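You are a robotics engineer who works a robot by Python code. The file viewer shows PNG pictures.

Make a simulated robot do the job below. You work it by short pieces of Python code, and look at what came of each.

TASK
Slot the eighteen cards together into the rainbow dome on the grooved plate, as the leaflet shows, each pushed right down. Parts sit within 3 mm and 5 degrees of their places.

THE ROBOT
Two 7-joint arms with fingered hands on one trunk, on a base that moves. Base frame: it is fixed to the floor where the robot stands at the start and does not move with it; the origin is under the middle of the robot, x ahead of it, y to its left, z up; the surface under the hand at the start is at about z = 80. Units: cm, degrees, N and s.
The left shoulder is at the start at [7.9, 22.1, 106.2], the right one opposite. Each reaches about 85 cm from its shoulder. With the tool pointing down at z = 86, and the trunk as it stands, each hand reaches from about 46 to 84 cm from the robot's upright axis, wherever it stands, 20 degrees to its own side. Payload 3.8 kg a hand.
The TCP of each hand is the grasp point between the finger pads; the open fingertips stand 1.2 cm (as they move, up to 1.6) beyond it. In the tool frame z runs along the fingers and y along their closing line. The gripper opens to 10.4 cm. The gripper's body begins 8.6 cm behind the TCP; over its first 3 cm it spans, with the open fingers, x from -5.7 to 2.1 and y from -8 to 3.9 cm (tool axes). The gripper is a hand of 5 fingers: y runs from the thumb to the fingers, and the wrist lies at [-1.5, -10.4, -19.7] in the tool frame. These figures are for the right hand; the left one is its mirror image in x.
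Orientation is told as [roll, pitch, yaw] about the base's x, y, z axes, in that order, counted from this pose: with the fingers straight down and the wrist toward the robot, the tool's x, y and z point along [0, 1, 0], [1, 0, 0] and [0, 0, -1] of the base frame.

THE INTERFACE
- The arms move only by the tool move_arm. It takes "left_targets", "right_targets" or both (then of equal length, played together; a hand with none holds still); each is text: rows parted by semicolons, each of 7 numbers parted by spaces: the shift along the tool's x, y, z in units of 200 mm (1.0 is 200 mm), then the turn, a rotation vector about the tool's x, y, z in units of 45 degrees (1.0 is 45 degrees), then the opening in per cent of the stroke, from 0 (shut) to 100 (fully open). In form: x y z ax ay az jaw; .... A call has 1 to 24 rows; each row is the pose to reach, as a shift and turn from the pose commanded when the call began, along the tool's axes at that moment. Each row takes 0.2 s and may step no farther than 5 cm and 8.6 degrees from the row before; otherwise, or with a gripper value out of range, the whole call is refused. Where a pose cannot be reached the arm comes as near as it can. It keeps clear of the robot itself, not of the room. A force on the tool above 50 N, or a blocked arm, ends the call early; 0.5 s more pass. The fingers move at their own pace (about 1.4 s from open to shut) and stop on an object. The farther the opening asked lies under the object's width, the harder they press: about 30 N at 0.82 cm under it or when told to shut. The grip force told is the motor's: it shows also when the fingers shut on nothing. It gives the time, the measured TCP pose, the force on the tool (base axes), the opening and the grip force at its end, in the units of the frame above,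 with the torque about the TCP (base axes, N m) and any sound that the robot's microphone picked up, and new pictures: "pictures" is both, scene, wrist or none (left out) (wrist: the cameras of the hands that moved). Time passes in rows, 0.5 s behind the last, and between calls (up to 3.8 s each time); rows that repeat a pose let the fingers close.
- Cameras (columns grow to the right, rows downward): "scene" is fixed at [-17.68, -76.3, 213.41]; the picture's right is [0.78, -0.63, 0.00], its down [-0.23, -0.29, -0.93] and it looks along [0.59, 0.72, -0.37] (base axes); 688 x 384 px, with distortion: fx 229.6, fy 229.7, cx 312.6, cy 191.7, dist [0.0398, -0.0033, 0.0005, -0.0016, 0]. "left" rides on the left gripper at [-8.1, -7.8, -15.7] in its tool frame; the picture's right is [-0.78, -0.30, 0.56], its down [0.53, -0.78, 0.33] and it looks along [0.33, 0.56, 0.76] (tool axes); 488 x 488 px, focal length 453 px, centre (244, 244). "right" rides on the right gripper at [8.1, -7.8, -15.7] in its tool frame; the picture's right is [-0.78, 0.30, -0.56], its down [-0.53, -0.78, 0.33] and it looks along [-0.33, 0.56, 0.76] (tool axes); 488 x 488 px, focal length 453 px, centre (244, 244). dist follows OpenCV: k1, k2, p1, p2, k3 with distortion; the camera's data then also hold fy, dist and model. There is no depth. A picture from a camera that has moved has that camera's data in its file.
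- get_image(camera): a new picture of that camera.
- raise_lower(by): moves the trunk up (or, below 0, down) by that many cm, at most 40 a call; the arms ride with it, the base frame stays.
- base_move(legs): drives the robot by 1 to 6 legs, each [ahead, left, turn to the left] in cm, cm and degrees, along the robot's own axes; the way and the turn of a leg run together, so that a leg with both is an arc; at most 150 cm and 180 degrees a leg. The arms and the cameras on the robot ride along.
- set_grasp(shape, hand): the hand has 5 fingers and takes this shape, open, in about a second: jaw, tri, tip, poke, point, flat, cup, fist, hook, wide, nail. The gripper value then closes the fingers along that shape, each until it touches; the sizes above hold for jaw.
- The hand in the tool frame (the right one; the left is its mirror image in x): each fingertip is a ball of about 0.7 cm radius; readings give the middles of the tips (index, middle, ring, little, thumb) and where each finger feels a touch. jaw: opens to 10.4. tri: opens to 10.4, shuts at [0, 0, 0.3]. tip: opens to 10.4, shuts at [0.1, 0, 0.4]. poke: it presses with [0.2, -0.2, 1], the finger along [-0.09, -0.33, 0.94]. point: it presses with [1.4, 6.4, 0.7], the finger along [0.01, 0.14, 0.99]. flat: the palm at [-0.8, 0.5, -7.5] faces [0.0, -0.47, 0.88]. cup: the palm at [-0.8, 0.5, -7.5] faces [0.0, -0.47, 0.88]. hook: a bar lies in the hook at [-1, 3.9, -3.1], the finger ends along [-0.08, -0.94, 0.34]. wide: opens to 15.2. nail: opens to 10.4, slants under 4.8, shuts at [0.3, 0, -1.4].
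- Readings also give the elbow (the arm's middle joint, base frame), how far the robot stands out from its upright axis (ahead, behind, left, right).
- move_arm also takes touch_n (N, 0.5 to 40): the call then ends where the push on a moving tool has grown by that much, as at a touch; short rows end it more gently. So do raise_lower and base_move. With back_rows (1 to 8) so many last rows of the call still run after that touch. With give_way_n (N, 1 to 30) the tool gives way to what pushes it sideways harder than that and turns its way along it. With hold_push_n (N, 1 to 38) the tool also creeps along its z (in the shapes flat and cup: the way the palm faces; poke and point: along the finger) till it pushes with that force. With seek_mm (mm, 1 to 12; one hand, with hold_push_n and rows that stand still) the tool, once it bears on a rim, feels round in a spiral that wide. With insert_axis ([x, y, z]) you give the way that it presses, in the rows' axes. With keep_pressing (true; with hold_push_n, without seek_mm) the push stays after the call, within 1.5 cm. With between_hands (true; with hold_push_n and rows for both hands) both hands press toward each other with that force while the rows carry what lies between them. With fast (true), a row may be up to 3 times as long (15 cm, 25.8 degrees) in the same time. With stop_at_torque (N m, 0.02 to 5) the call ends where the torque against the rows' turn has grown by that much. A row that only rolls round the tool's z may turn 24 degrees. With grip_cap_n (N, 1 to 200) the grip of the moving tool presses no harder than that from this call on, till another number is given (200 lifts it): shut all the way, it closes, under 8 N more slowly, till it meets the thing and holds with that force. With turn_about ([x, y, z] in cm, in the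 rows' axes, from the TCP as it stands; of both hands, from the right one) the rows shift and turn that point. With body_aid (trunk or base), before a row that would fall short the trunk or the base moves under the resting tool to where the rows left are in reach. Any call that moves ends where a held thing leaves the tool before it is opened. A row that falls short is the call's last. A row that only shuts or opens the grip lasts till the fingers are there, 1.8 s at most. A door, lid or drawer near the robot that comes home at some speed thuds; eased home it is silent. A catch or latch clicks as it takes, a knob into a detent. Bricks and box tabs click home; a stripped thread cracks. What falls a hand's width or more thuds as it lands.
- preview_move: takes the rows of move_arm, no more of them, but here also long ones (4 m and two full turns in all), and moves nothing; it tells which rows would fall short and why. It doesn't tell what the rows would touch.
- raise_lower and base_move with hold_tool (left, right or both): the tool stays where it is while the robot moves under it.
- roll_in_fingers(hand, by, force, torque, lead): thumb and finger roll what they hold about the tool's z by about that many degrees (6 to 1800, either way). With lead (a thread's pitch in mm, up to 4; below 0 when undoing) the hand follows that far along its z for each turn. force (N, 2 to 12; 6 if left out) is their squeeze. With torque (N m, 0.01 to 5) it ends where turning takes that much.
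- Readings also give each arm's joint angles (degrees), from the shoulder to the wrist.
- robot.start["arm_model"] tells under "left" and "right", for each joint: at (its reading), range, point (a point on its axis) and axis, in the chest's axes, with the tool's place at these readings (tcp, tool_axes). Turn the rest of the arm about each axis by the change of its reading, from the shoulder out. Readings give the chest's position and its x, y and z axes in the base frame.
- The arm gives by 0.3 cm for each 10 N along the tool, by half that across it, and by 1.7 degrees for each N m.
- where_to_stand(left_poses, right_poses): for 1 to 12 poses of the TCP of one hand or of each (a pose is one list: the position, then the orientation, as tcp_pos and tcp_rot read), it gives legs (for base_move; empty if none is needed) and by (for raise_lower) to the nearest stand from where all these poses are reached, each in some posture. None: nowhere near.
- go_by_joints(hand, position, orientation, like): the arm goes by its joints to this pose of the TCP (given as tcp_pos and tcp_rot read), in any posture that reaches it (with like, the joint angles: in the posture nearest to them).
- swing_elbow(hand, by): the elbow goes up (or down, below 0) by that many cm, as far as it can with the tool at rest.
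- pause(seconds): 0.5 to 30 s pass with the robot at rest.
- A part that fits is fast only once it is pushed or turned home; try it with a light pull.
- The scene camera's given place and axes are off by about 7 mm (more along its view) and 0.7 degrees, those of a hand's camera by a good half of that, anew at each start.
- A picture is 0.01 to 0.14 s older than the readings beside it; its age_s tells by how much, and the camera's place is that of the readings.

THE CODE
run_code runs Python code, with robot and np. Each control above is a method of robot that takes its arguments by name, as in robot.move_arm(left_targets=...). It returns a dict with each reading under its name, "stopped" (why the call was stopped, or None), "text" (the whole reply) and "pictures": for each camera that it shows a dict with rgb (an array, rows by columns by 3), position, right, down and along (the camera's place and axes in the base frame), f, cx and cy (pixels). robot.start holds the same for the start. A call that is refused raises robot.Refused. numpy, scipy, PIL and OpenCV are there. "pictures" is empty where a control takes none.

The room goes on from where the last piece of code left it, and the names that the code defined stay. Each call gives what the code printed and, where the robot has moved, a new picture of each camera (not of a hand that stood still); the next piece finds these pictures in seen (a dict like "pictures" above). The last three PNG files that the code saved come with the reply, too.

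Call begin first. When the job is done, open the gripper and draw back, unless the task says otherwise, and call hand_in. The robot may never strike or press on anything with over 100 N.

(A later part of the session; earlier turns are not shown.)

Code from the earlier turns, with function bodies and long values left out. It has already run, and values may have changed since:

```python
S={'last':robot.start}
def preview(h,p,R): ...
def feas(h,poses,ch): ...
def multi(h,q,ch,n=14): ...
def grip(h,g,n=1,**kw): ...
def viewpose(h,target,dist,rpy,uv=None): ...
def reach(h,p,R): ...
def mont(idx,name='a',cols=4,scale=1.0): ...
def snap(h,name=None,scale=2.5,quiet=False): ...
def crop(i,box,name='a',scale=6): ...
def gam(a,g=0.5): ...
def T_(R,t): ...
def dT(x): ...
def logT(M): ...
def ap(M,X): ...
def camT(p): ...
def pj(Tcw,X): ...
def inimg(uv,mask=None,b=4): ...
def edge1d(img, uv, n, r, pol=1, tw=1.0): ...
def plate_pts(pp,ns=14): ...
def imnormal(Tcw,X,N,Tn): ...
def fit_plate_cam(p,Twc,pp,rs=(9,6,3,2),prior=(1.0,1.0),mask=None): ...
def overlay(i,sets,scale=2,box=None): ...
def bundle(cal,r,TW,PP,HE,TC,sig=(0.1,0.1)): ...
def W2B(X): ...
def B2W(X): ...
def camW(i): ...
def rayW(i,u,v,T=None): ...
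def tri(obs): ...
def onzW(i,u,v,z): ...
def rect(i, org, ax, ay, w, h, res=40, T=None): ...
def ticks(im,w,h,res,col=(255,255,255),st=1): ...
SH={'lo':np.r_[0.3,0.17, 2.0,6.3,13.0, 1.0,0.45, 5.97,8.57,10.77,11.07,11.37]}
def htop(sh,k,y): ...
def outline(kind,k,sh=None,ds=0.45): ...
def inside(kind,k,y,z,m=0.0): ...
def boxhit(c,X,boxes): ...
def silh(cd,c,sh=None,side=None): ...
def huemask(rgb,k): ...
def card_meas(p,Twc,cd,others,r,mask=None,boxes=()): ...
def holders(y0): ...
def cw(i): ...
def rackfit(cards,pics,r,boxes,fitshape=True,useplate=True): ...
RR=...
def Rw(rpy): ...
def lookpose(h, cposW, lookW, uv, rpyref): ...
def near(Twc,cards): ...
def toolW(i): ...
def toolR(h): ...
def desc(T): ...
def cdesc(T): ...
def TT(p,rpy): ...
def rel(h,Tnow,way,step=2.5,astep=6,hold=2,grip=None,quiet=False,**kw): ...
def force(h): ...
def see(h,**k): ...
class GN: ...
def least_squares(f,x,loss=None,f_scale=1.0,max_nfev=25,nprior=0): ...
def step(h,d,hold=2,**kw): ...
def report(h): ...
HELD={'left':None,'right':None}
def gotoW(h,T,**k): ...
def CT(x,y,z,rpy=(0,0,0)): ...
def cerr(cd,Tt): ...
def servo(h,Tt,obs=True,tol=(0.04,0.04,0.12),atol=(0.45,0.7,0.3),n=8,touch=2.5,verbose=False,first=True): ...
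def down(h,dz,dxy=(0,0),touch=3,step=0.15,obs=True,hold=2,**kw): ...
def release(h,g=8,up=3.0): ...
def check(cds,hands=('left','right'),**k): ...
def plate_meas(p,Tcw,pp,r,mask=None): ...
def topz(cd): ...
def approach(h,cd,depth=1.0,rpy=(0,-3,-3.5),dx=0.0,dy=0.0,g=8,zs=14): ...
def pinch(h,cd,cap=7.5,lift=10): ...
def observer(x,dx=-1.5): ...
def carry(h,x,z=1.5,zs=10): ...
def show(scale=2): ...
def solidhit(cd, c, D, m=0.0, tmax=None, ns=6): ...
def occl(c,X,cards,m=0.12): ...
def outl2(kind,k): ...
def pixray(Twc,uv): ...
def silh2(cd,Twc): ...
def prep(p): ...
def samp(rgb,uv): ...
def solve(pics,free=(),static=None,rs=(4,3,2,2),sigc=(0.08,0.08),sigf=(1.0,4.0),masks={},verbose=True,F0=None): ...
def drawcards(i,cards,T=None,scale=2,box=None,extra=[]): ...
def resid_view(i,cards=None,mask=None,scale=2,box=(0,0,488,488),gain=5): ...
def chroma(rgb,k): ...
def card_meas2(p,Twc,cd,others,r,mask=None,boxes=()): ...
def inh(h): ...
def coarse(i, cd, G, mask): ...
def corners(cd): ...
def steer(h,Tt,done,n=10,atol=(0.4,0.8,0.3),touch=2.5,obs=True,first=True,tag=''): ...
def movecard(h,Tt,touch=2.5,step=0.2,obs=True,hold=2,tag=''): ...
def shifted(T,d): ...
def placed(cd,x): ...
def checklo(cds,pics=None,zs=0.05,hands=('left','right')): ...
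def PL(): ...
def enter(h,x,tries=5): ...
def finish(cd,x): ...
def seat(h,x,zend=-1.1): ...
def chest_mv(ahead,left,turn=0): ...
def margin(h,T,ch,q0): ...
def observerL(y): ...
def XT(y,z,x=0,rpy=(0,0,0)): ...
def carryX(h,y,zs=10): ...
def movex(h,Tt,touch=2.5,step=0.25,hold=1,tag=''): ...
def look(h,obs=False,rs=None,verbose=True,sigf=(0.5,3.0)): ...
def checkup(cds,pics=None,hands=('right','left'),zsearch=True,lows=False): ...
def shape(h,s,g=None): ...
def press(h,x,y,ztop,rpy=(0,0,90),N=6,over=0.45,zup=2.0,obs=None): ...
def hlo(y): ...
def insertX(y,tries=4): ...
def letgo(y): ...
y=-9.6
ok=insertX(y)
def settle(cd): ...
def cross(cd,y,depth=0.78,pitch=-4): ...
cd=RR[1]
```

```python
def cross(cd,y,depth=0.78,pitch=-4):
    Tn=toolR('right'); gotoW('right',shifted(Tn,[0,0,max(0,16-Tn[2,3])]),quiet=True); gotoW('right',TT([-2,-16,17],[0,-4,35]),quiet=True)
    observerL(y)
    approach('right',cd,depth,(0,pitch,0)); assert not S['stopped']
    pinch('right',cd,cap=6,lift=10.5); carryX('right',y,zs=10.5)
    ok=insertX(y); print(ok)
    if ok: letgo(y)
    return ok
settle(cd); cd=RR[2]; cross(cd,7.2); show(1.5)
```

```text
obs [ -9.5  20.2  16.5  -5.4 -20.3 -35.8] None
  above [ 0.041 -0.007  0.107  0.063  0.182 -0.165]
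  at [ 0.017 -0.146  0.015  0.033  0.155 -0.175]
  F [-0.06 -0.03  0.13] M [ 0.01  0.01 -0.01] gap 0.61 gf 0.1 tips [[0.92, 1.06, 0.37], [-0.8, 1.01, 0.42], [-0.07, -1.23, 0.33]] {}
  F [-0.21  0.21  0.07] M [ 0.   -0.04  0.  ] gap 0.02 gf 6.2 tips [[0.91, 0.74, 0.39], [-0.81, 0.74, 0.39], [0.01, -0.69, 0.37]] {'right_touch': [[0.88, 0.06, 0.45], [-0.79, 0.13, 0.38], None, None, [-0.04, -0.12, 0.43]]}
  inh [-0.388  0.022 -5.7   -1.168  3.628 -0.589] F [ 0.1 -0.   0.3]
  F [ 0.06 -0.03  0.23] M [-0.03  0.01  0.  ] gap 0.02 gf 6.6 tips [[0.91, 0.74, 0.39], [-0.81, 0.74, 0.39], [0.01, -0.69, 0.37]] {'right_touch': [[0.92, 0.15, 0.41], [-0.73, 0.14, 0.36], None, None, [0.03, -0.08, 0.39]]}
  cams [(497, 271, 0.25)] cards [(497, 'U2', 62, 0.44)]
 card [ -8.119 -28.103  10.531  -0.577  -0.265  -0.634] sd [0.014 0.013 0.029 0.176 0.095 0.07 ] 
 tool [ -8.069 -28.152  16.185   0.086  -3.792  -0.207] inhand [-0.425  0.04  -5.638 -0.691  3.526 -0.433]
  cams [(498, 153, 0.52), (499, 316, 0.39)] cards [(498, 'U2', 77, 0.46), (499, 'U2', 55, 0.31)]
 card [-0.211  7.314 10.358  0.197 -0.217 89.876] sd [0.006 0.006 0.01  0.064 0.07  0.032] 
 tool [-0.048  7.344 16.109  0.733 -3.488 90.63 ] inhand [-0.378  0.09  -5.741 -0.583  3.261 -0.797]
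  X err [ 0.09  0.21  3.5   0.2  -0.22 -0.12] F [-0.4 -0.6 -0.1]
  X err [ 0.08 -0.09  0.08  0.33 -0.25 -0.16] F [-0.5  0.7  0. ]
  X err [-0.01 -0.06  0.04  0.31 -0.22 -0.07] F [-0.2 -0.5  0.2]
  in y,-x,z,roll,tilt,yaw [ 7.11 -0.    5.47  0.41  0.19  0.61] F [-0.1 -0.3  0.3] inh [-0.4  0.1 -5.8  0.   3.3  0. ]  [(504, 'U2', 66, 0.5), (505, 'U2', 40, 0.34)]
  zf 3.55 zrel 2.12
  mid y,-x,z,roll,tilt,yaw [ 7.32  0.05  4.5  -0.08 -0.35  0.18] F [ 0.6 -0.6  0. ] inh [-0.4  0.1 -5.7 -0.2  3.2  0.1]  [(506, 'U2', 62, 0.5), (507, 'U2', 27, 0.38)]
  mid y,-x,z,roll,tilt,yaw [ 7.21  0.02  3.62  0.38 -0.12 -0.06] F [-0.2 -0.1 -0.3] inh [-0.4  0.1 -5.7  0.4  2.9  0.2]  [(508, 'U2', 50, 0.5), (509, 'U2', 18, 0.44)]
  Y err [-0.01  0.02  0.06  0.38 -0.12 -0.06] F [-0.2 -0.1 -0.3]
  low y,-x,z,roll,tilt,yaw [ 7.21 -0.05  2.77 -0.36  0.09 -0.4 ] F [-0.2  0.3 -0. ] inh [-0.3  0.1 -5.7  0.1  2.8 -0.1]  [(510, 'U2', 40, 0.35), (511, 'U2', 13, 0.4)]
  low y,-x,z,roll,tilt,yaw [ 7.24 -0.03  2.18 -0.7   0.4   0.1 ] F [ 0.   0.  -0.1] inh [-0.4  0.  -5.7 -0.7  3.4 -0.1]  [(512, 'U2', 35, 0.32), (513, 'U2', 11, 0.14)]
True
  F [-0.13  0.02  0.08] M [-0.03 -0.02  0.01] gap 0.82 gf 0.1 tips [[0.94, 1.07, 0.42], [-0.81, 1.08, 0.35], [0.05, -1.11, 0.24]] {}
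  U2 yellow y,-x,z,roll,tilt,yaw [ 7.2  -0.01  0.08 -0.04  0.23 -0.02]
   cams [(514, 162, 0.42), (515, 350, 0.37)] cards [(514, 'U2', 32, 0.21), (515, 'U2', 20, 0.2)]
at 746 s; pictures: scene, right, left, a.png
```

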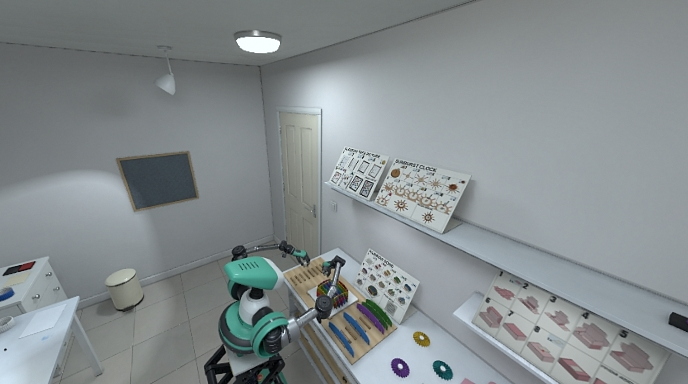

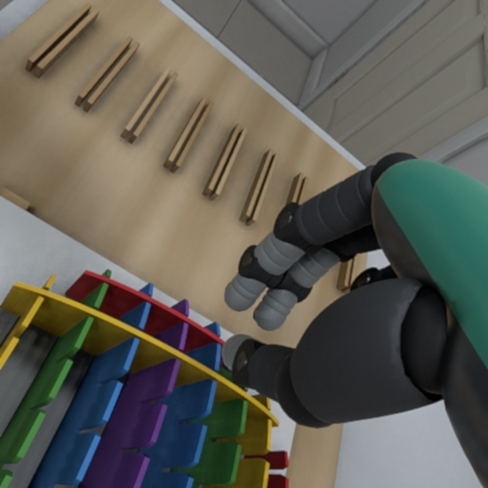

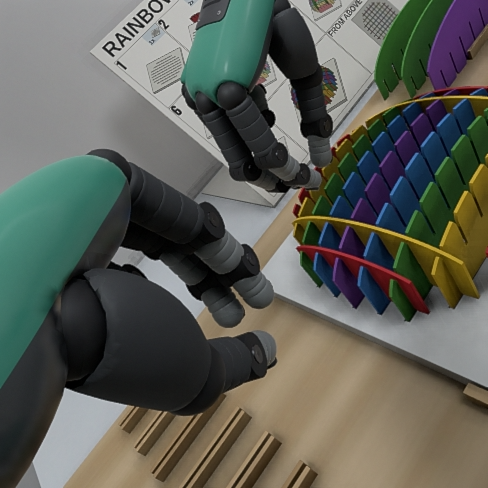

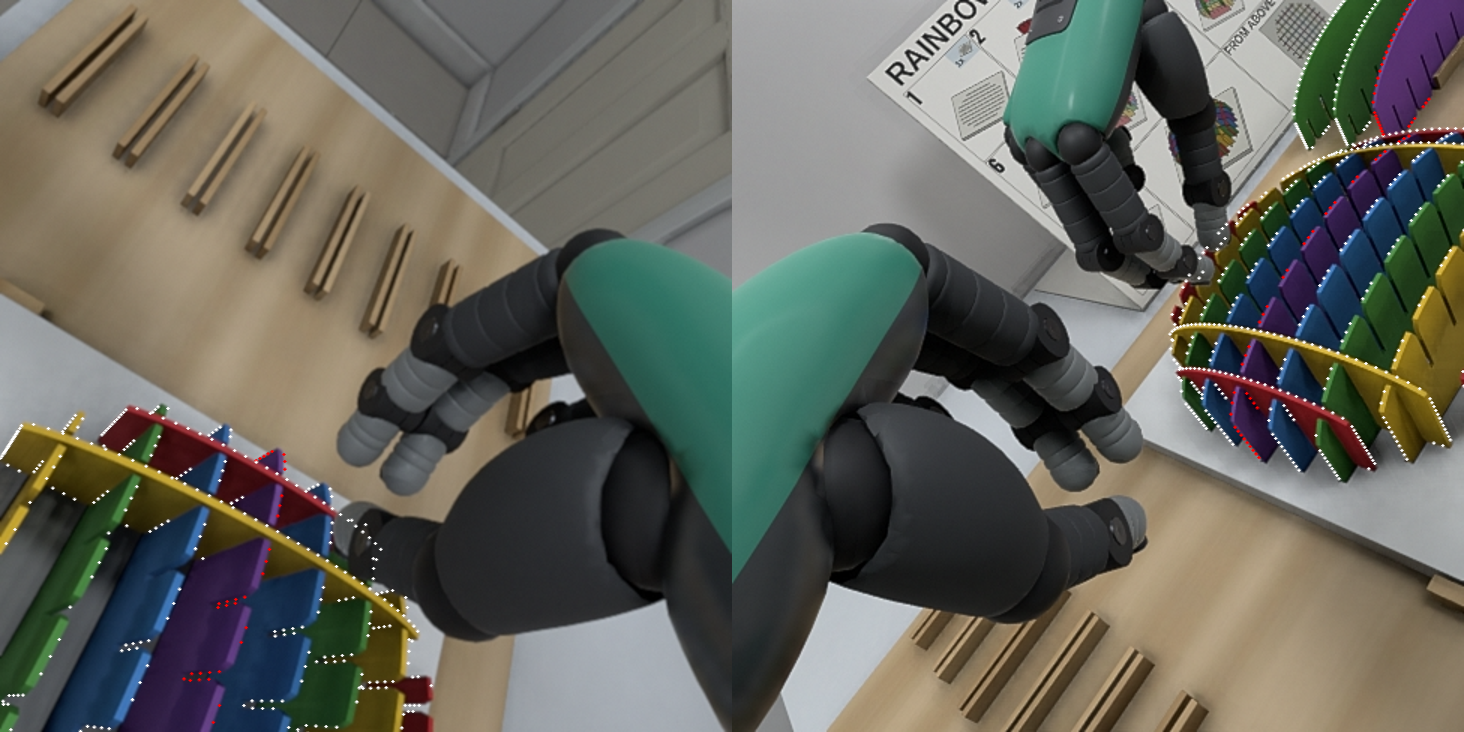

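```python
settle(cd); cd=RR[7]; cross(cd,4.8); show(1.5)
```

```text
obs [ -9.2  17.6  16.3  -5.4 -20.3 -35.8] None
  above [ 0.001 -0.037 -0.067 -0.263  0.095 -0.298]
  at [-0.112  0.014  0.078 -0.276  0.073 -0.313]
  F [ 0.    0.31 -0.03] M [0.03 0.02 0.  ] gap 0.82 gf 0.0 tips [[0.94, 1.07, 0.42], [-0.81, 1.08, 0.35], [0.05, -1.11, 0.24]] {}
  F [ 0.18 -0.08  0.  ] M [-0.01  0.01 -0.01] gap 0.0 gf 5.7 tips [[0.89, 0.75, 0.3], [-0.77, 0.61, 0.33], [0.02, -0.76, 0.32]] {'right_touch': [[1.0, 0.18, 0.3], [-0.83, 0.16, 0.35], None, None, [-0.03, -0.06, 0.26]]}
  inh [-0.367  0.374 -6.342  3.702  2.447 -0.863] F [ 0.3  0.2 -0.3]
  F [ 0.22 -0.07 -0.03] M [ 0.01 -0.02 -0.04] gap 0.0 gf 6.1 tips [[0.89, 0.75, 0.3], [-0.77, 0.61, 0.33], [0.02, -0.76, 0.32]] {'right_touch': [[0.95, 0.12, 0.26], [-0.79, 0.18, 0.35], None, None, [-0.12, -0.18, 0.28]]}
  cams [(520, 71, 0.17)] cards [(520, 'U7', 48, 0.19)]
 card [ 11.932 -27.605  10.677   2.79   -0.915  -2.435] sd [0.027 0.025 0.066 0.433 0.119 0.169] 
 tool [ 11.988 -27.956  16.954  -0.24   -3.886  -0.337] inhand [-0.483  0.377 -6.257  2.888  2.978 -2.088]
  cams [(521, 164, 0.5), (522, 358, 0.37)] cards [(521, 'U7', 88, 0.45), (522, 'U7', 63, 0.33)]
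 card [ 0.258  4.788 10.531 -1.945  0.079 90.506] sd [0.005 0.006 0.009 0.052 0.056 0.027] 
 tool [-0.027  4.926 16.944 -3.233 -2.829 92.129] inhand [-0.465  0.081 -6.404  1.212  2.993 -1.458]
  X err [-0.04 -0.26  3.1  -1.94  0.08  0.51] F [ 0.  -0.3 -0.3]
  X err [ 0.27  0.05 -0.14 -0.16 -0.72  0.17] F [-0.6 -0.2  0.3]
  X err [-0.01 -0.09 -0.05 -0.12 -0.86  0.15] F [-0.1 -0.2  0.5]
  in y,-x,z,roll,tilt,yaw [ 4.71  0.02  6.14  0.02  0.35 -0.36] F [ 0.3 -0.4 -0.5] inh [-0.4  0.1 -6.4  1.1  2.2 -1.9]  [(527, 'U7', 83, 0.36), (528, 'U7', 53, 0.23)]
  zf 3.84 zrel 1.88
  mid y,-x,z,roll,tilt,yaw [ 4.89 -0.02  5.23 -0.09 -0.12  0.1 ] F [-0.4  0.1 -0.2] inh [-0.4  0.1 -6.4  1.2  2.1 -1.9]  [(529, 'U7', 78, 0.42), (530, 'U7', 41, 0.25)]
  mid y,-x,z,roll,tilt,yaw [ 4.88  0.08  4.34  0.9  -0.37  1.09] F [-0.7  0.3  0. ] inh [-0.3  0.2 -6.4  2.1  1.8 -0.9]  [(531, 'U7', 66, 0.42), (532, 'U7', 33, 0.25)]
  mid y,-x,z,roll,tilt,yaw [4.79 0.16 3.79 1.2  0.24 0.09] F [ 0.1 -0.7 -0.6] inh [-0.3  0.3 -6.4  2.9  2.1 -0.7]  [(533, 'U7', 54, 0.4), (534, 'U7', 31, 0.54)]
  Y err [-0.04  0.16 -0.05  1.2   0.24  0.09] F [ 0.1 -0.7 -0.6]
  Y err [ 0.   -0.03  0.02 -1.39  0.62 -0.43] F [-0.5  0.6 -0.9]
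  Y err [-0.01 -0.07  0.06 -0.68  0.61 -0.29] F [ 0.4 -0.5  0.5]
  Y err [ 0.01 -0.01 -0.04 -0.24  0.1  -0.36] F [-0.  -0.8 -1.4]
  low y,-x,z,roll,tilt,yaw [ 4.83  0.    2.92 -0.29  0.18 -0.08] F [ 0.2 -0.2 -0.2] inh [-0.4  0.1 -6.4  0.9  2.4 -1.3]  [(541, 'U7', 44, 0.45), (542, 'U7', 26, 0.14)]
  low y,-x,z,roll,tilt,yaw [ 4.84  0.01  2.01  0.15 -0.21 -0.05] F [ 0.2 -0.2 -0.3] inh [-0.4  0.1 -6.4  0.9  2.2 -1.3]  [(543, 'U7', 33, 0.29), (544, 'U7', 19, 0.17)]
True
  F [-0.06  0.   -0.16] M [ 0.01 -0.01  0.01] gap 0.58 gf 0.1 tips [[0.87, 1.08, 0.39], [-0.78, 1.09, 0.44], [-0.01, -1.01, 0.28]] {}
  U7 green y,-x,z,roll,tilt,yaw [ 4.79  0.01  0.05 -0.1   0.27 -0.1 ]
   cams [(545, 194, 0.39), (546, 400, 0.36)] cards [(545, 'U7', 22, 0.09), (546, 'U7', 34, 0.19)]
at 789 s; pictures: scene, right, left, a.png
```

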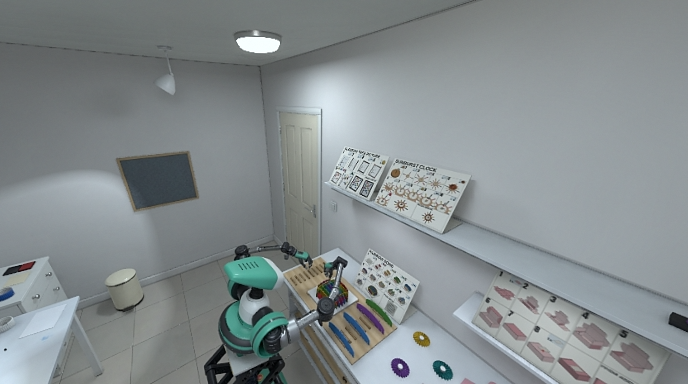

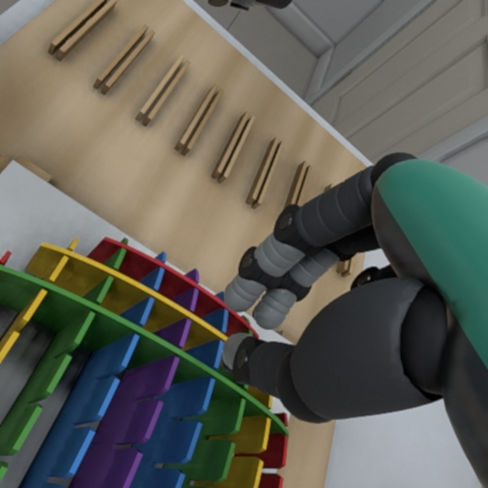

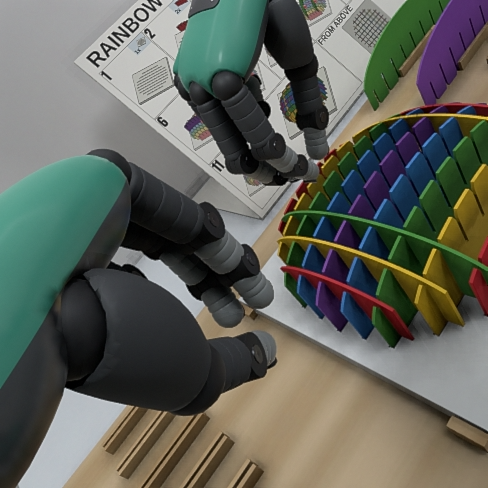

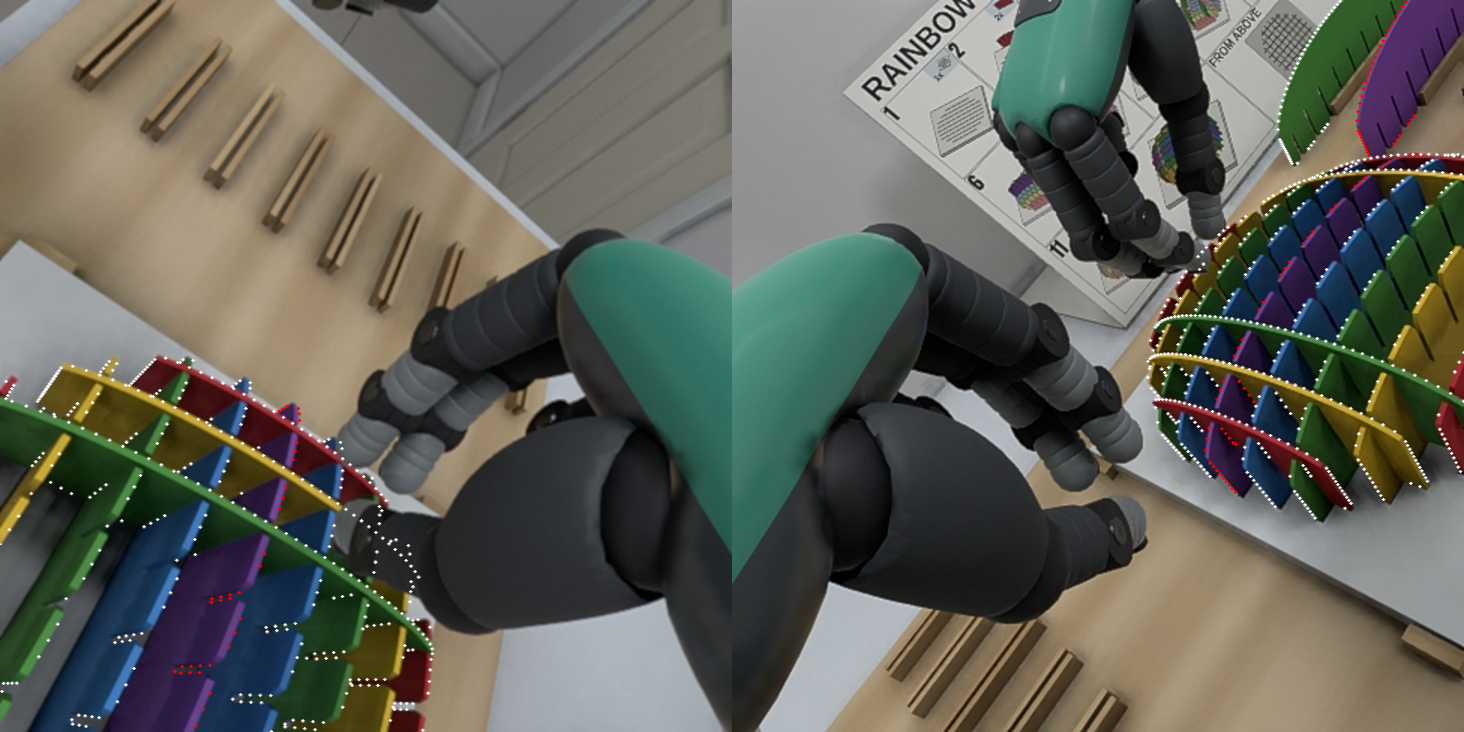

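```python
settle(cd); cd=RR[8]; cross(cd,-4.8); show(1.5)
```

```text
obs [ -9.3   7.7  16.1  -5.4 -20.2 -35.8] None
  above [ 0.117  0.119 -0.03   0.186  0.306  0.034]
  at [ 0.127 -0.085  0.028  0.208  0.326 -0.007]
  F [ 0.13  0.03 -0.12] M [ 0.03 -0.04  0.01] gap 0.74 gf 0.1 tips [[0.87, 1.08, 0.39], [-0.94, 1.06, 0.45], [-0.07, -1.23, 0.26]] {}
  F [-0.2   0.01  0.13] M [ 0.02  0.   -0.04] gap 0.0 gf 5.8 tips [[0.74, 0.64, 0.43], [-0.81, 0.57, 0.42], [0.03, -0.79, 0.39]] {'right_touch': [[0.83, 0.01, 0.45], [-0.88, 0.01, 0.38], None, None, [0.08, -0.21, 0.33]]}
  inh [-0.645 -0.054 -6.288 -1.355  4.474 -1.734] F [0.5 0.4 0.6]
  F [-0.27  0.18 -0.74] M [-0.01  0.02 -0.03] gap 0.0 gf 6.2 tips [[0.74, 0.64, 0.43], [-0.81, 0.57, 0.42], [0.03, -0.79, 0.39]] {'right_touch': [[0.93, 0.08, 0.41], [-0.77, 0.1, 0.43], None, None, [0.04, -0.21, 0.36]]}
  cams [(551, 0, None)] cards [(551, 'U8', 102, 0.42)]
 card [ 15.583 -28.17   10.307  -1.069   0.342  -1.616] sd [0.057 0.057 0.055 0.1   0.079 0.063] 
 tool [ 15.782 -28.124  16.645   0.179  -3.522   0.064] inhand [-0.588 -0.065 -6.314 -1.352  3.857 -1.695]
  cams [(552, 264, 0.38), (553, 431, 0.52)] cards [(552, 'U8', 87, 0.44), (553, 'U8', 76, 0.29)]
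 card [-0.171 -4.727 10.322 -0.241  0.135 89.673] sd [0.004 0.005 0.007 0.048 0.054 0.022] 
 tool [-0.133 -4.612 16.706  1.199 -4.119 91.431] inhand [-0.572 -0.092 -6.359 -1.569  4.214 -1.852]
  X err [ 0.05  0.17  2.89 -0.24  0.13 -0.33] F [ 1. -0.  0.]
  X err [-0.08 -0.03  0.06 -0.39  0.67 -0.83] F [ 0.1 -0.1 -0.9]
  X err [-0.05  0.03  0.04 -0.42  0.63 -0.33] F [1.1 1.3 0.1]
  in y,-x,z,roll,tilt,yaw [-4.77 -0.03  5.97  0.06  0.36  0.16] F [ 0.1 -0.2 -0.4] inh [-0.6 -0.1 -6.3 -1.8  4.7 -2.2]  [(558, 'U8', 94, 0.39), (559, 'U8', 62, 0.25)]
  zf 3.84 zrel 1.67
  mid y,-x,z,roll,tilt,yaw [-4.86  0.01  5.08 -0.25 -0.02  0.13] F [ 0.2 -0.3 -0.1] inh [-0.6 -0.1 -6.3 -1.8  4.7 -2.3]  [(560, 'U8', 88, 0.55), (561, 'U8', 49, 0.3)]
  mid y,-x,z,roll,tilt,yaw [-4.77  0.06  4.19  1.39  0.07  3.44] F [-0.7 -0.3 -0.1] inh [-0.7  0.  -6.3 -0.4  5.1  1.1]  [(562, 'U8', 57, 0.36), (563, 'U8', 41, 0.39)]
  Y err [0.01 0.06 0.34 1.39 0.07 3.44] F [-0.7 -0.3 -0.1]
  Y err [0.02 0.08 0.02 0.79 0.26 0.55] F [ 0.5 -0.5 -0.7]
  Y err [-0.01  0.08 -0.04  0.22  0.68  0.08] F [0.  0.  0.2]
  low y,-x,z,roll,tilt,yaw [-4.79 -0.03  2.96 -0.67 -0.12 -1.49] F [ 0.3 -0.1  0.2] inh [-0.8  0.  -6.3 -0.4  5.8 -0.5]  [(568, 'U8', 50, 0.38), (569, 'U8', 29, 0.35)]
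  low y,-x,z,roll,tilt,yaw [-4.79 -0.01  2.03  0.1   0.17 -0.34] F [ 0.   0.3 -0.2] inh [-0.8  0.1 -6.3 -0.4  5.8 -0.3]  [(570, 'U8', 35, 0.28), (571, 'U8', 25, 0.23)]
  low y,-x,z,roll,tilt,yaw [-4.74 -0.02  1.72 -0.34 -1.01 -0.11] F [ 0.3 -0.1 -0.3] inh [-0.7 -0.  -6.3 -0.9  4.7 -0.6]  [(572, 'U8', 37, 0.27), (573, 'U8', 22, 0.29)]
True
  F [ 0.03  0.24 -0.16] M [-0.02 -0.    0.01] gap 0.6 gf 0.0 tips [[0.97, 1.1, 0.48], [-0.89, 1.13, 0.38], [-0.04, -1.1, 0.4]] {}
  U8 green y,-x,z,roll,tilt,yaw [-4.81  0.08  0.02 -0.13  0.15 -0.13]
   cams [(574, 248, 0.36), (575, 488, 0.55)] cards [(574, 'U8', 18, 0.19), (575, 'U8', 26, 0.19)]
at 831 s; pictures: scene, right, left, a.png
```

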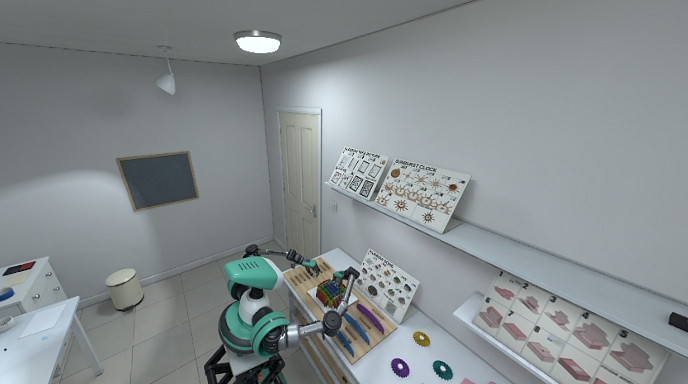

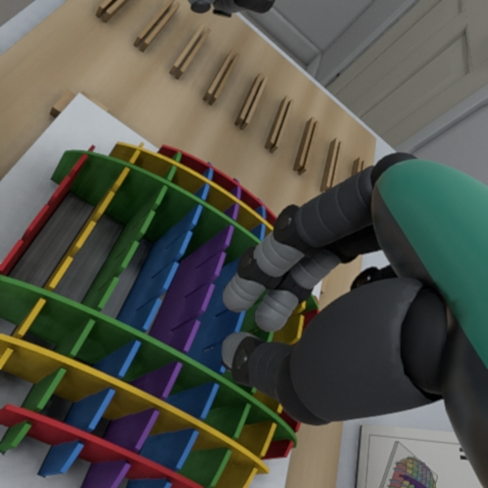

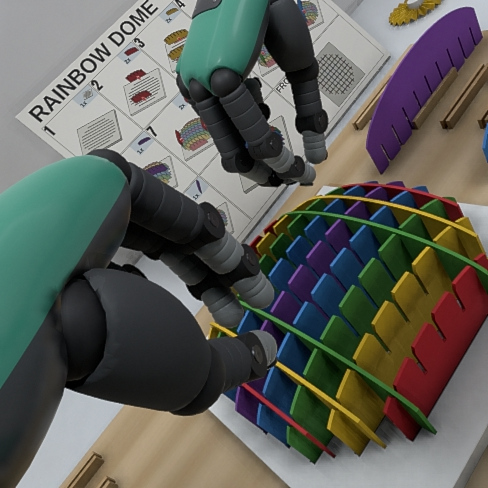

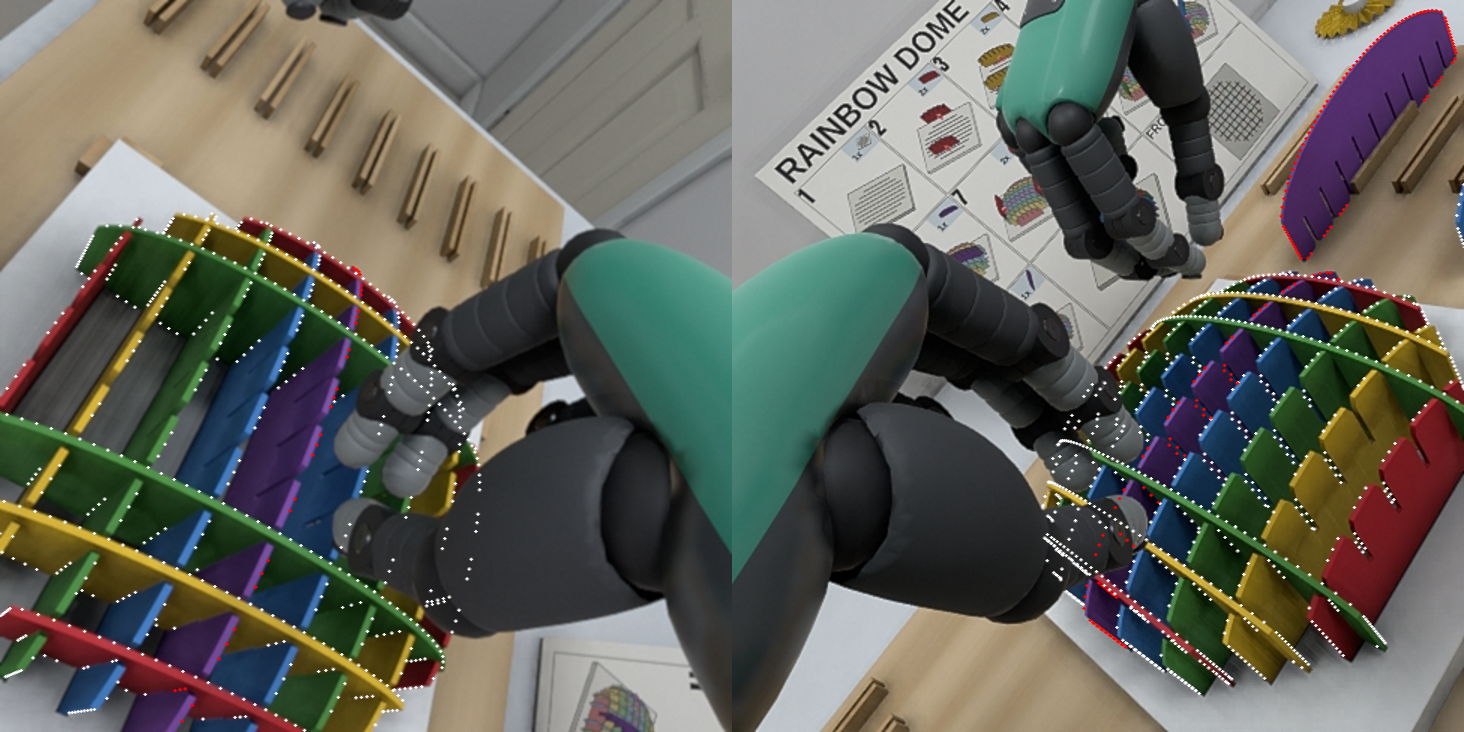

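```python
settle(cd); checklo(PL(),S['pics']); print(S['q'][:60])
for c in PL(): d=cdesc(c['T']); c['T']=CT(c['gx'],d[1],-1.1,(0,d[4]*0.6,0))
cd=RR[3]; cross(cd,-2.4); show(1.5)
```

```text
L3 red [-9.6   0.01 -1.04  0.01  0.04  0.09]
  L7 yellow [-7.2  -0.01 -1.05  0.06  0.1   0.06]
  L0 green [-4.8  -0.02 -1.05  0.01  0.06 -0.  ]
  L5 blue [-2.4  -0.01 -1.05  0.06  0.12 -0.02]
  L8 purple [ 0.   -0.01 -1.06  0.03  0.07  0.02]
  L4 blue [ 2.4  -0.04 -1.06 -0.03  0.09 -0.  ]
  L1 green [ 4.8  -0.03 -1.07 -0.02  0.12  0.  ]
  L6 yellow [ 7.2  -0.01 -1.09  0.    0.37  0.  ]
  L2 red [ 9.6   0.02 -1.05 -0.01  0.09 -0.01]
cams [(574, 151, 0.39), (575, 246, 0.3)] cards [(574, 'L0', 
obs [ -9.4  10.5  16.1  -5.3 -20.2 -35.3] None
  above [-0.029 -0.127  0.078 -0.162 -0.131  0.075]
  at [ 0.017 -0.012 -0.063 -0.194 -0.069  0.106]
  F [-0.04 -0.48  0.12] M [-0.    0.03 -0.02] gap 0.71 gf 0.1 tips [[0.97, 1.1, 0.48], [-0.89, 1.13, 0.38], [0.03, -1.16, 0.34]] {}
  F [ 0.   -0.04  0.34] M [-0.02 -0.01  0.03] gap 0.0 gf 5.9 tips [[0.9, 0.68, 0.4], [-0.81, 0.61, 0.38], [0.03, -0.67, 0.39]] {'right_touch': [[0.94, 0.11, 0.35], [-0.88, 0.14, 0.41], None, None, [-0.07, -0.14, 0.3]]}
  inh [-0.588  0.146 -6.455  1.397  3.682  0.44 ] F [-0.2 -0.9  0.2]
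  F [-0.19 -0.05  0.35] M [ 0.02 -0.03  0.01] gap 0.0 gf 6.1 tips [[0.9, 0.68, 0.4], [-0.81, 0.61, 0.38], [0.15, -0.72, 0.26]] {'right_touch': [[0.87, 0.03, 0.46], [-0.75, 0.01, 0.48], None, None, [0.1, -0.11, 0.48]]}
  cams [(580, 111, 0.22)] cards [(580, 'U3', 93, 0.33)]
 card [ -4.248 -27.871  10.563   0.556   0.318  -0.592] sd [0.021 0.014 0.03  0.099 0.074 0.055] 
 tool [ -4.051 -27.976  17.042  -0.238  -4.066   0.163] inhand [-0.656  0.132 -6.448  0.741  4.386 -0.74 ]
  cams [(581, 228, 0.37), (582, 360, 0.44)] cards [(581, 'U3', 86, 0.51), (582, 'U3', 80, 0.31)]
 card [-0.24  -2.481 10.486  0.251  0.419 90.26 ] sd [0.004 0.006 0.007 0.044 0.051 0.023] 
 tool [-0.185 -2.324 17.047 -0.563 -4.537 91.012] inhand [-0.674  0.122 -6.527  0.756  4.962 -0.706]
  X err [-0.07  0.24  2.74  0.25  0.42  0.26] F [ 0.3  0.3 -0.6]
  X err [-0.2  -0.2  -0.11 -1.48  0.92 -1.63] F [0.4 0.3 0.4]
  X err [-0.   -0.01 -0.06 -0.15  0.49 -0.31] F [0.4 0.4 0.1]
  in y,-x,z,roll,tilt,yaw [-2.39  0.08  6.41  0.02 -0.19  0.29] F [-0.   0.5  0.3] inh [-0.7 -0.  -6.6 -1.1  5.3 -2.4]  [(587, 'U3', 95, 0.57), (588, 'U3', 60, 0.32)]
  zf 4.0 zrel 1.77
  mid y,-x,z,roll,tilt,yaw [-2.37  0.    5.56  0.97 -0.16  0.16] F [ 0.4  0.1 -0.1] inh [-0.7  0.  -6.5 -0.2  5.3 -2. ]  [(589, 'U3', 82, 0.5), (590, 'U3', 49, 0.48)]
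  mid y,-x,z,roll,tilt,yaw [-2.42  0.03  4.62 -0.09 -0.17  0.14] F [ 0.7 -0.3 -0.2] inh [-0.7  0.  -6.5 -0.2  5.1 -2. ]  [(591, 'U3', 66, 0.53), (592, 'U3', 40, 0.34)]
  mid y,-x,z,roll,tilt,yaw [-2.39  0.    4.11 -0.08  0.4   0.01] F [0.5 0.2 0.4] inh [-0.8  0.  -6.5 -0.2  5.6 -2.2]  [(593, 'U3', 58, 0.46), (594, 'U3', 33, 0.27)]
  Y err [ 0.02  0.    0.11 -0.08  0.4   0.01] F [0.5 0.2 0.4]
  low y,-x,z,roll,tilt,yaw [-2.45  0.01  3.13  0.01 -0.31  0.06] F [-0.4 -0.3 -0.4] inh [-0.7  0.1 -6.5 -0.   4.9 -2.1]  [(595, 'U3', 45, 0.33), (596, 'U3', 24, 0.24)]
  low y,-x,z,roll,tilt,yaw [-2.37  0.01  2.26  0.4  -0.69 -0.03] F [0.  0.  0.3] inh [-0.6  0.1 -6.5  0.4  4.6 -2.1]  [(597, 'U3', 37, 0.32), (598, 'U3', 27, 0.28)]
  low y,-x,z,roll,tilt,yaw [-2.47  0.03  1.79  0.08  1.37 -0.01] F [-0.1 -0.4  0.2] inh [-0.8  0.1 -6.5  0.1  5.9 -1.7]  [(599, 'U3', 36, 0.3), (600, 'U3', 19, 0.2)]
True
  F [0.13 0.08 0.03] M [-0.03  0.02  0.01] gap 0.88 gf 0.0 tips [[0.94, 1.0, 0.4], [-0.86, 1.1, 0.37], [-0.01, -1.07, 0.32]] {}
  U3 blue y,-x,z,roll,tilt,yaw [-2.39  0.03  0.05 -0.09 -0.05 -0.06]
   cams [(601, 232, 0.37), (602, 441, 0.43)] cards [(601, 'U3', 19, 0.22), (602, 'U3', 32, 0.23)]
at 874 s; pictures: scene, right, left, a.png
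```

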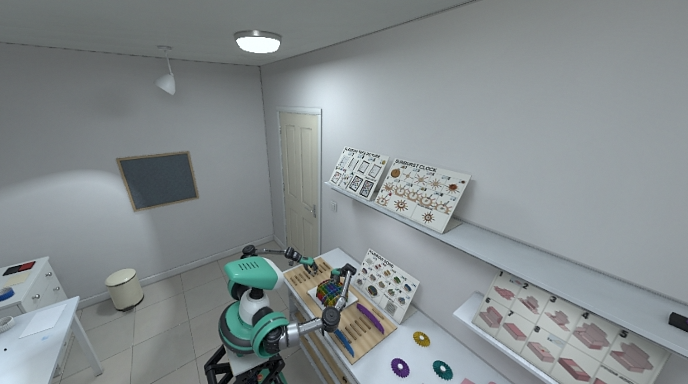

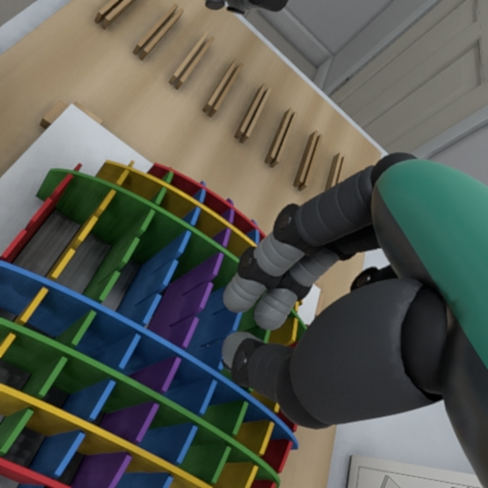

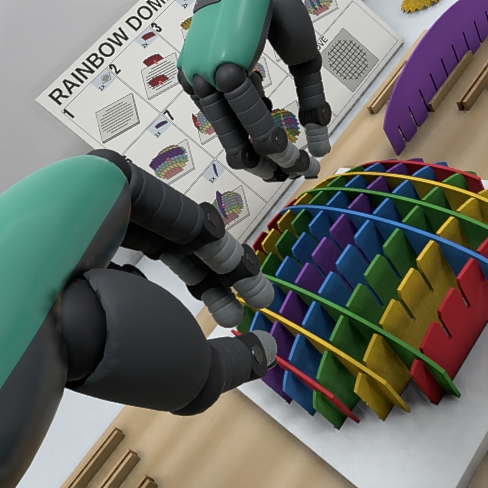

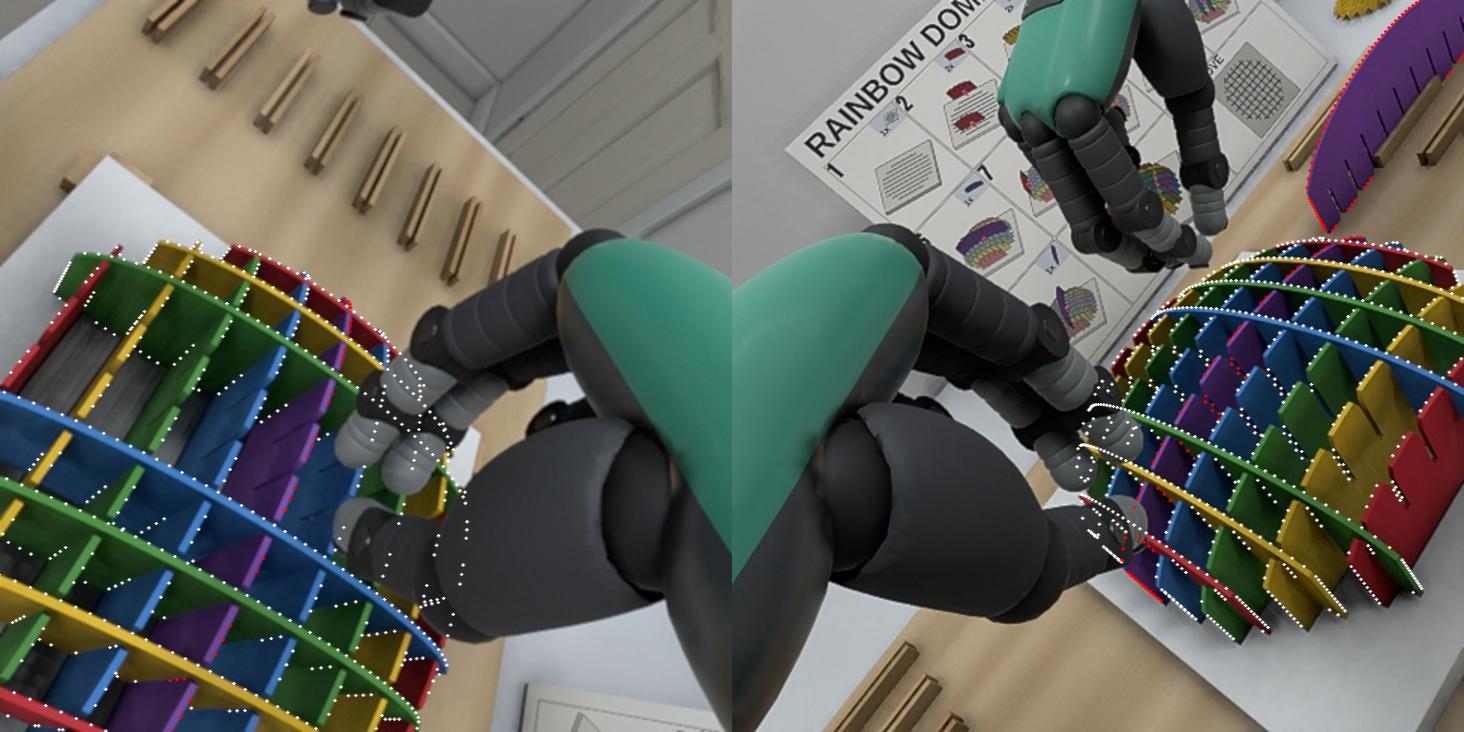

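```python
settle(cd); cd=RR[0]; y=2.4
Tn=toolR('right'); gotoW('right',shifted(Tn,[0,0,max(0,16-Tn[2,3])]),quiet=True); gotoW('right',TT([-2,-16,17],[0,-4,35]),quiet=True)
observerL(y)
gotoW('right',TT([-16,-28,14],[0,-4,0])); print(S['right_joint angles'],S['right_elbow'])
txt=preview('right',W2B([-16,-28,5.0]),Rw([0,-4,0])); print(txt)
if txt.startswith('every row is in reach'):
    approach('right',cd,0.78,(0,-4,0)); print(S['right_joint angles'],S['right_elbow'])
```

```text
obs [ -9.3  15.2  16.6  -5.2 -20.1 -36. ] None
right pos [53.78, -12.73, 96.58] rot [-0.3, -4.3, -5.7] F [0.6, -0.5, -0.8] M [0.02, 0.0, 0.0] gap 0.87 gf 0.1 stop None
[112.7, 89.3, -81.4, 136.5, 71.9, -74.9, 50.0] [16.71, -33.2, 108.07]
every row is in reach
right fingertips at the last pose, as now bent (base frame): [[54.8, -11.9, 87.5], [54.7, -13.6, 87.5], [52.4, -15.2, 93.4], [52.1, -16.2, 94.0], [52.6, -12.7, 87.5]]
  above [ 0.041 -0.081 -0.06   0.11   0.009  0.057]
  at [ 0.063  0.013 -0.01   0.115  0.016  0.042]
  F [ 0.1  -0.16 -0.18] M [-0.01 -0.    0.  ] gap 0.98 gf 0.1 tips [[0.86, 1.08, 0.42], [-0.86, 1.1, 0.37], [0.03, -1.27, 0.26]] {}
[101.7, 92.3, -88.4, 139.4, 57.4, -63.4, 55.3] [15.21, -33.13, 106.88]
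at 886 s; pictures: scene, right, left
```

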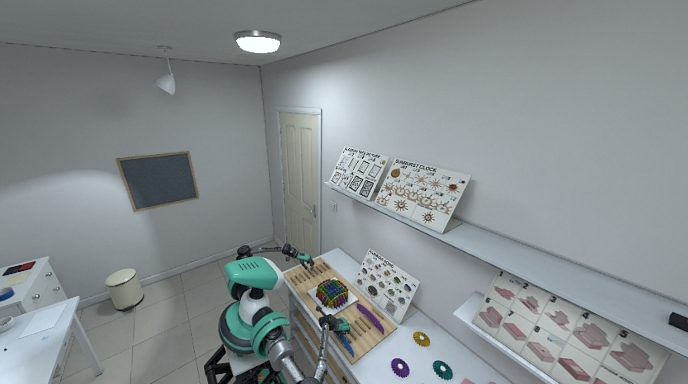

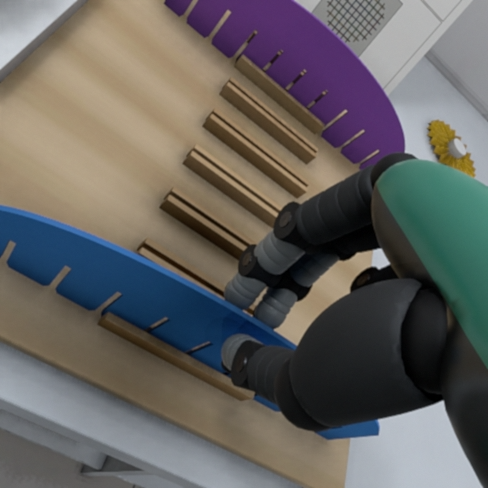

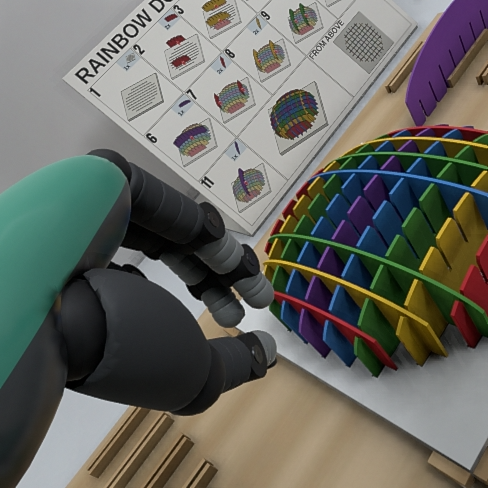

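```python
pinch('right',cd,cap=6,lift=10.5); carryX('right',y,zs=10.5)
ok=insertX(y); print(ok)
if ok: letgo(y)
show(1.5)
```

```text
F [ 0.29 -0.11 -0.07] M [ 0.   -0.03  0.02] gap 0.0 gf 6.4 tips [[0.76, 0.59, 0.45], [-0.87, 0.54, 0.33], [0.04, -0.85, 0.34]] {'right_touch': [[0.77, -0.07, 0.32], [-0.9, -0.01, 0.4], None, None, [-0.03, -0.24, 0.35]]}
  inh [-0.645 -0.024 -6.608  0.16   3.896 -3.636] F [-0.4 -0.2 -0.4]
  F [-0.05  0.11  0.09] M [0.02 0.   0.03] gap 0.12 gf 6.0 tips [[0.76, 0.59, 0.45], [-0.87, 0.54, 0.33], [-0.11, -0.8, 0.13]] {'right_touch': [[0.79, 0.11, 0.37], [-0.86, 0.02, 0.39], None, None, [-0.16, -0.22, 0.3]]}
  cams [(607, 205, 0.35)] cards [(607, 'U0', 102, 0.34)]
 card [-16.366 -27.944  10.474   0.461   2.1    -3.241] sd [0.017 0.017 0.024 0.083 0.07  0.046] 
 tool [-15.947 -27.92   17.085   0.121  -3.967   0.07 ] inhand [-0.875 -0.038 -6.566  0.109  6.054 -3.34 ]
  cams [(608, 104, 0.49), (609, 330, 0.31)] cards [(608, 'U0', 108, 0.62), (609, 'U0', 70, 0.26)]
 card [ 0.104  2.751 10.643 -2.428 -1.797 87.27 ] sd [0.005 0.006 0.008 0.047 0.052 0.025] 
 tool [-0.225  2.732 17.244 -0.776 -6.017 93.06 ] inhand [-0.69  -0.24  -6.569 -2.262  4.267 -5.745]
  X err [ 0.36 -0.1   2.9  -2.43 -1.8  -2.73] F [ 0.5  0.1 -0.7]
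  X err [-0.04 -0.1   0.09  0.    0.08 -0.12] F [0.  0.6 0.1]
  in y,-x,z,roll,tilt,yaw [2.36 0.09 6.32 0.99 0.66 1.59] F [-0.1  0.2  0.2] inh [-0.7 -0.2 -6.6 -1.   5.1 -4. ]  [(612, 'U0', 99, 0.71), (613, 'U0', 47, 0.42)]
  zf 4.0 zrel 1.86
  mid y,-x,z,roll,tilt,yaw [ 2.35  0.03  5.38  0.72 -0.2   0.46] F [-1.   0.1 -0.1] inh [-0.7 -0.1 -6.6 -0.3  5.2 -3.7]  [(614, 'U0', 83, 0.54), (615, 'U0', 35, 0.31)]
  mid y,-x,z,roll,tilt,yaw [2.39 0.14 4.53 0.56 0.14 0.14] F [-0.   0.3 -0.6] inh [-0.7 -0.1 -6.6 -0.   5.2 -3.6]  [(616, 'U0', 76, 0.48), (617, 'U0', 27, 0.33)]
  mid y,-x,z,roll,tilt,yaw [ 2.39 -0.01  3.99 -0.4  -0.02  0.1 ] F [1.  0.2 0.1] inh [-0.7 -0.1 -6.6 -0.3  5.2 -3.7]  [(618, 'U0', 57, 0.52), (619, 'U0', 30, 0.24)]
  Y err [-0.   -0.01 -0.   -0.4  -0.02  0.1 ] F [1.  0.2 0.1]
  low y,-x,z,roll,tilt,yaw [ 2.41 -0.01  3.12  0.23 -0.89 -0.11] F [-0.   0.1  0. ] inh [-0.6  0.  -6.6  0.4  4.3 -3.4]  [(620, 'U0', 46, 0.39), (621, 'U0', 26, 0.23)]
  low y,-x,z,roll,tilt,yaw [ 2.39  0.02  2.3   0.18 -0.12 -0.29] F [ 0.1  0.1 -0.2] inh [-0.7  0.  -6.6  0.4  4.4 -3.6]  [(622, 'U0', 39, 0.28), (623, 'U0', 22, 0.21)]
  low y,-x,z,roll,tilt,yaw [ 2.33  0.02  1.72  0.49  1.46 -0.02] F [-0.1 -0.1 -0.1] inh [-0.9  0.  -6.6  0.6  6.  -3.9]  [(624, 'U0', 41, 0.33), (625, 'U0', 17, 0.17)]
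True
  F [-0.15  0.1   0.15] M [-0.01  0.01 -0.03] gap 0.64 gf 0.0 tips [[0.78, 1.11, 0.47], [-0.78, 1.09, 0.4], [0.01, -1.11, 0.32]] {}
  U0 blue y,-x,z,roll,tilt,yaw [ 2.44  0.03  0.06 -0.06 -0.15 -0.09]
   cams [(626, 189, 0.39), (627, 398, 0.34)] cards [(626, 'U0', 26, 0.25), (627, 'U0', 32, 0.2)]
at 916 s; pictures: scene, right, a.png
```

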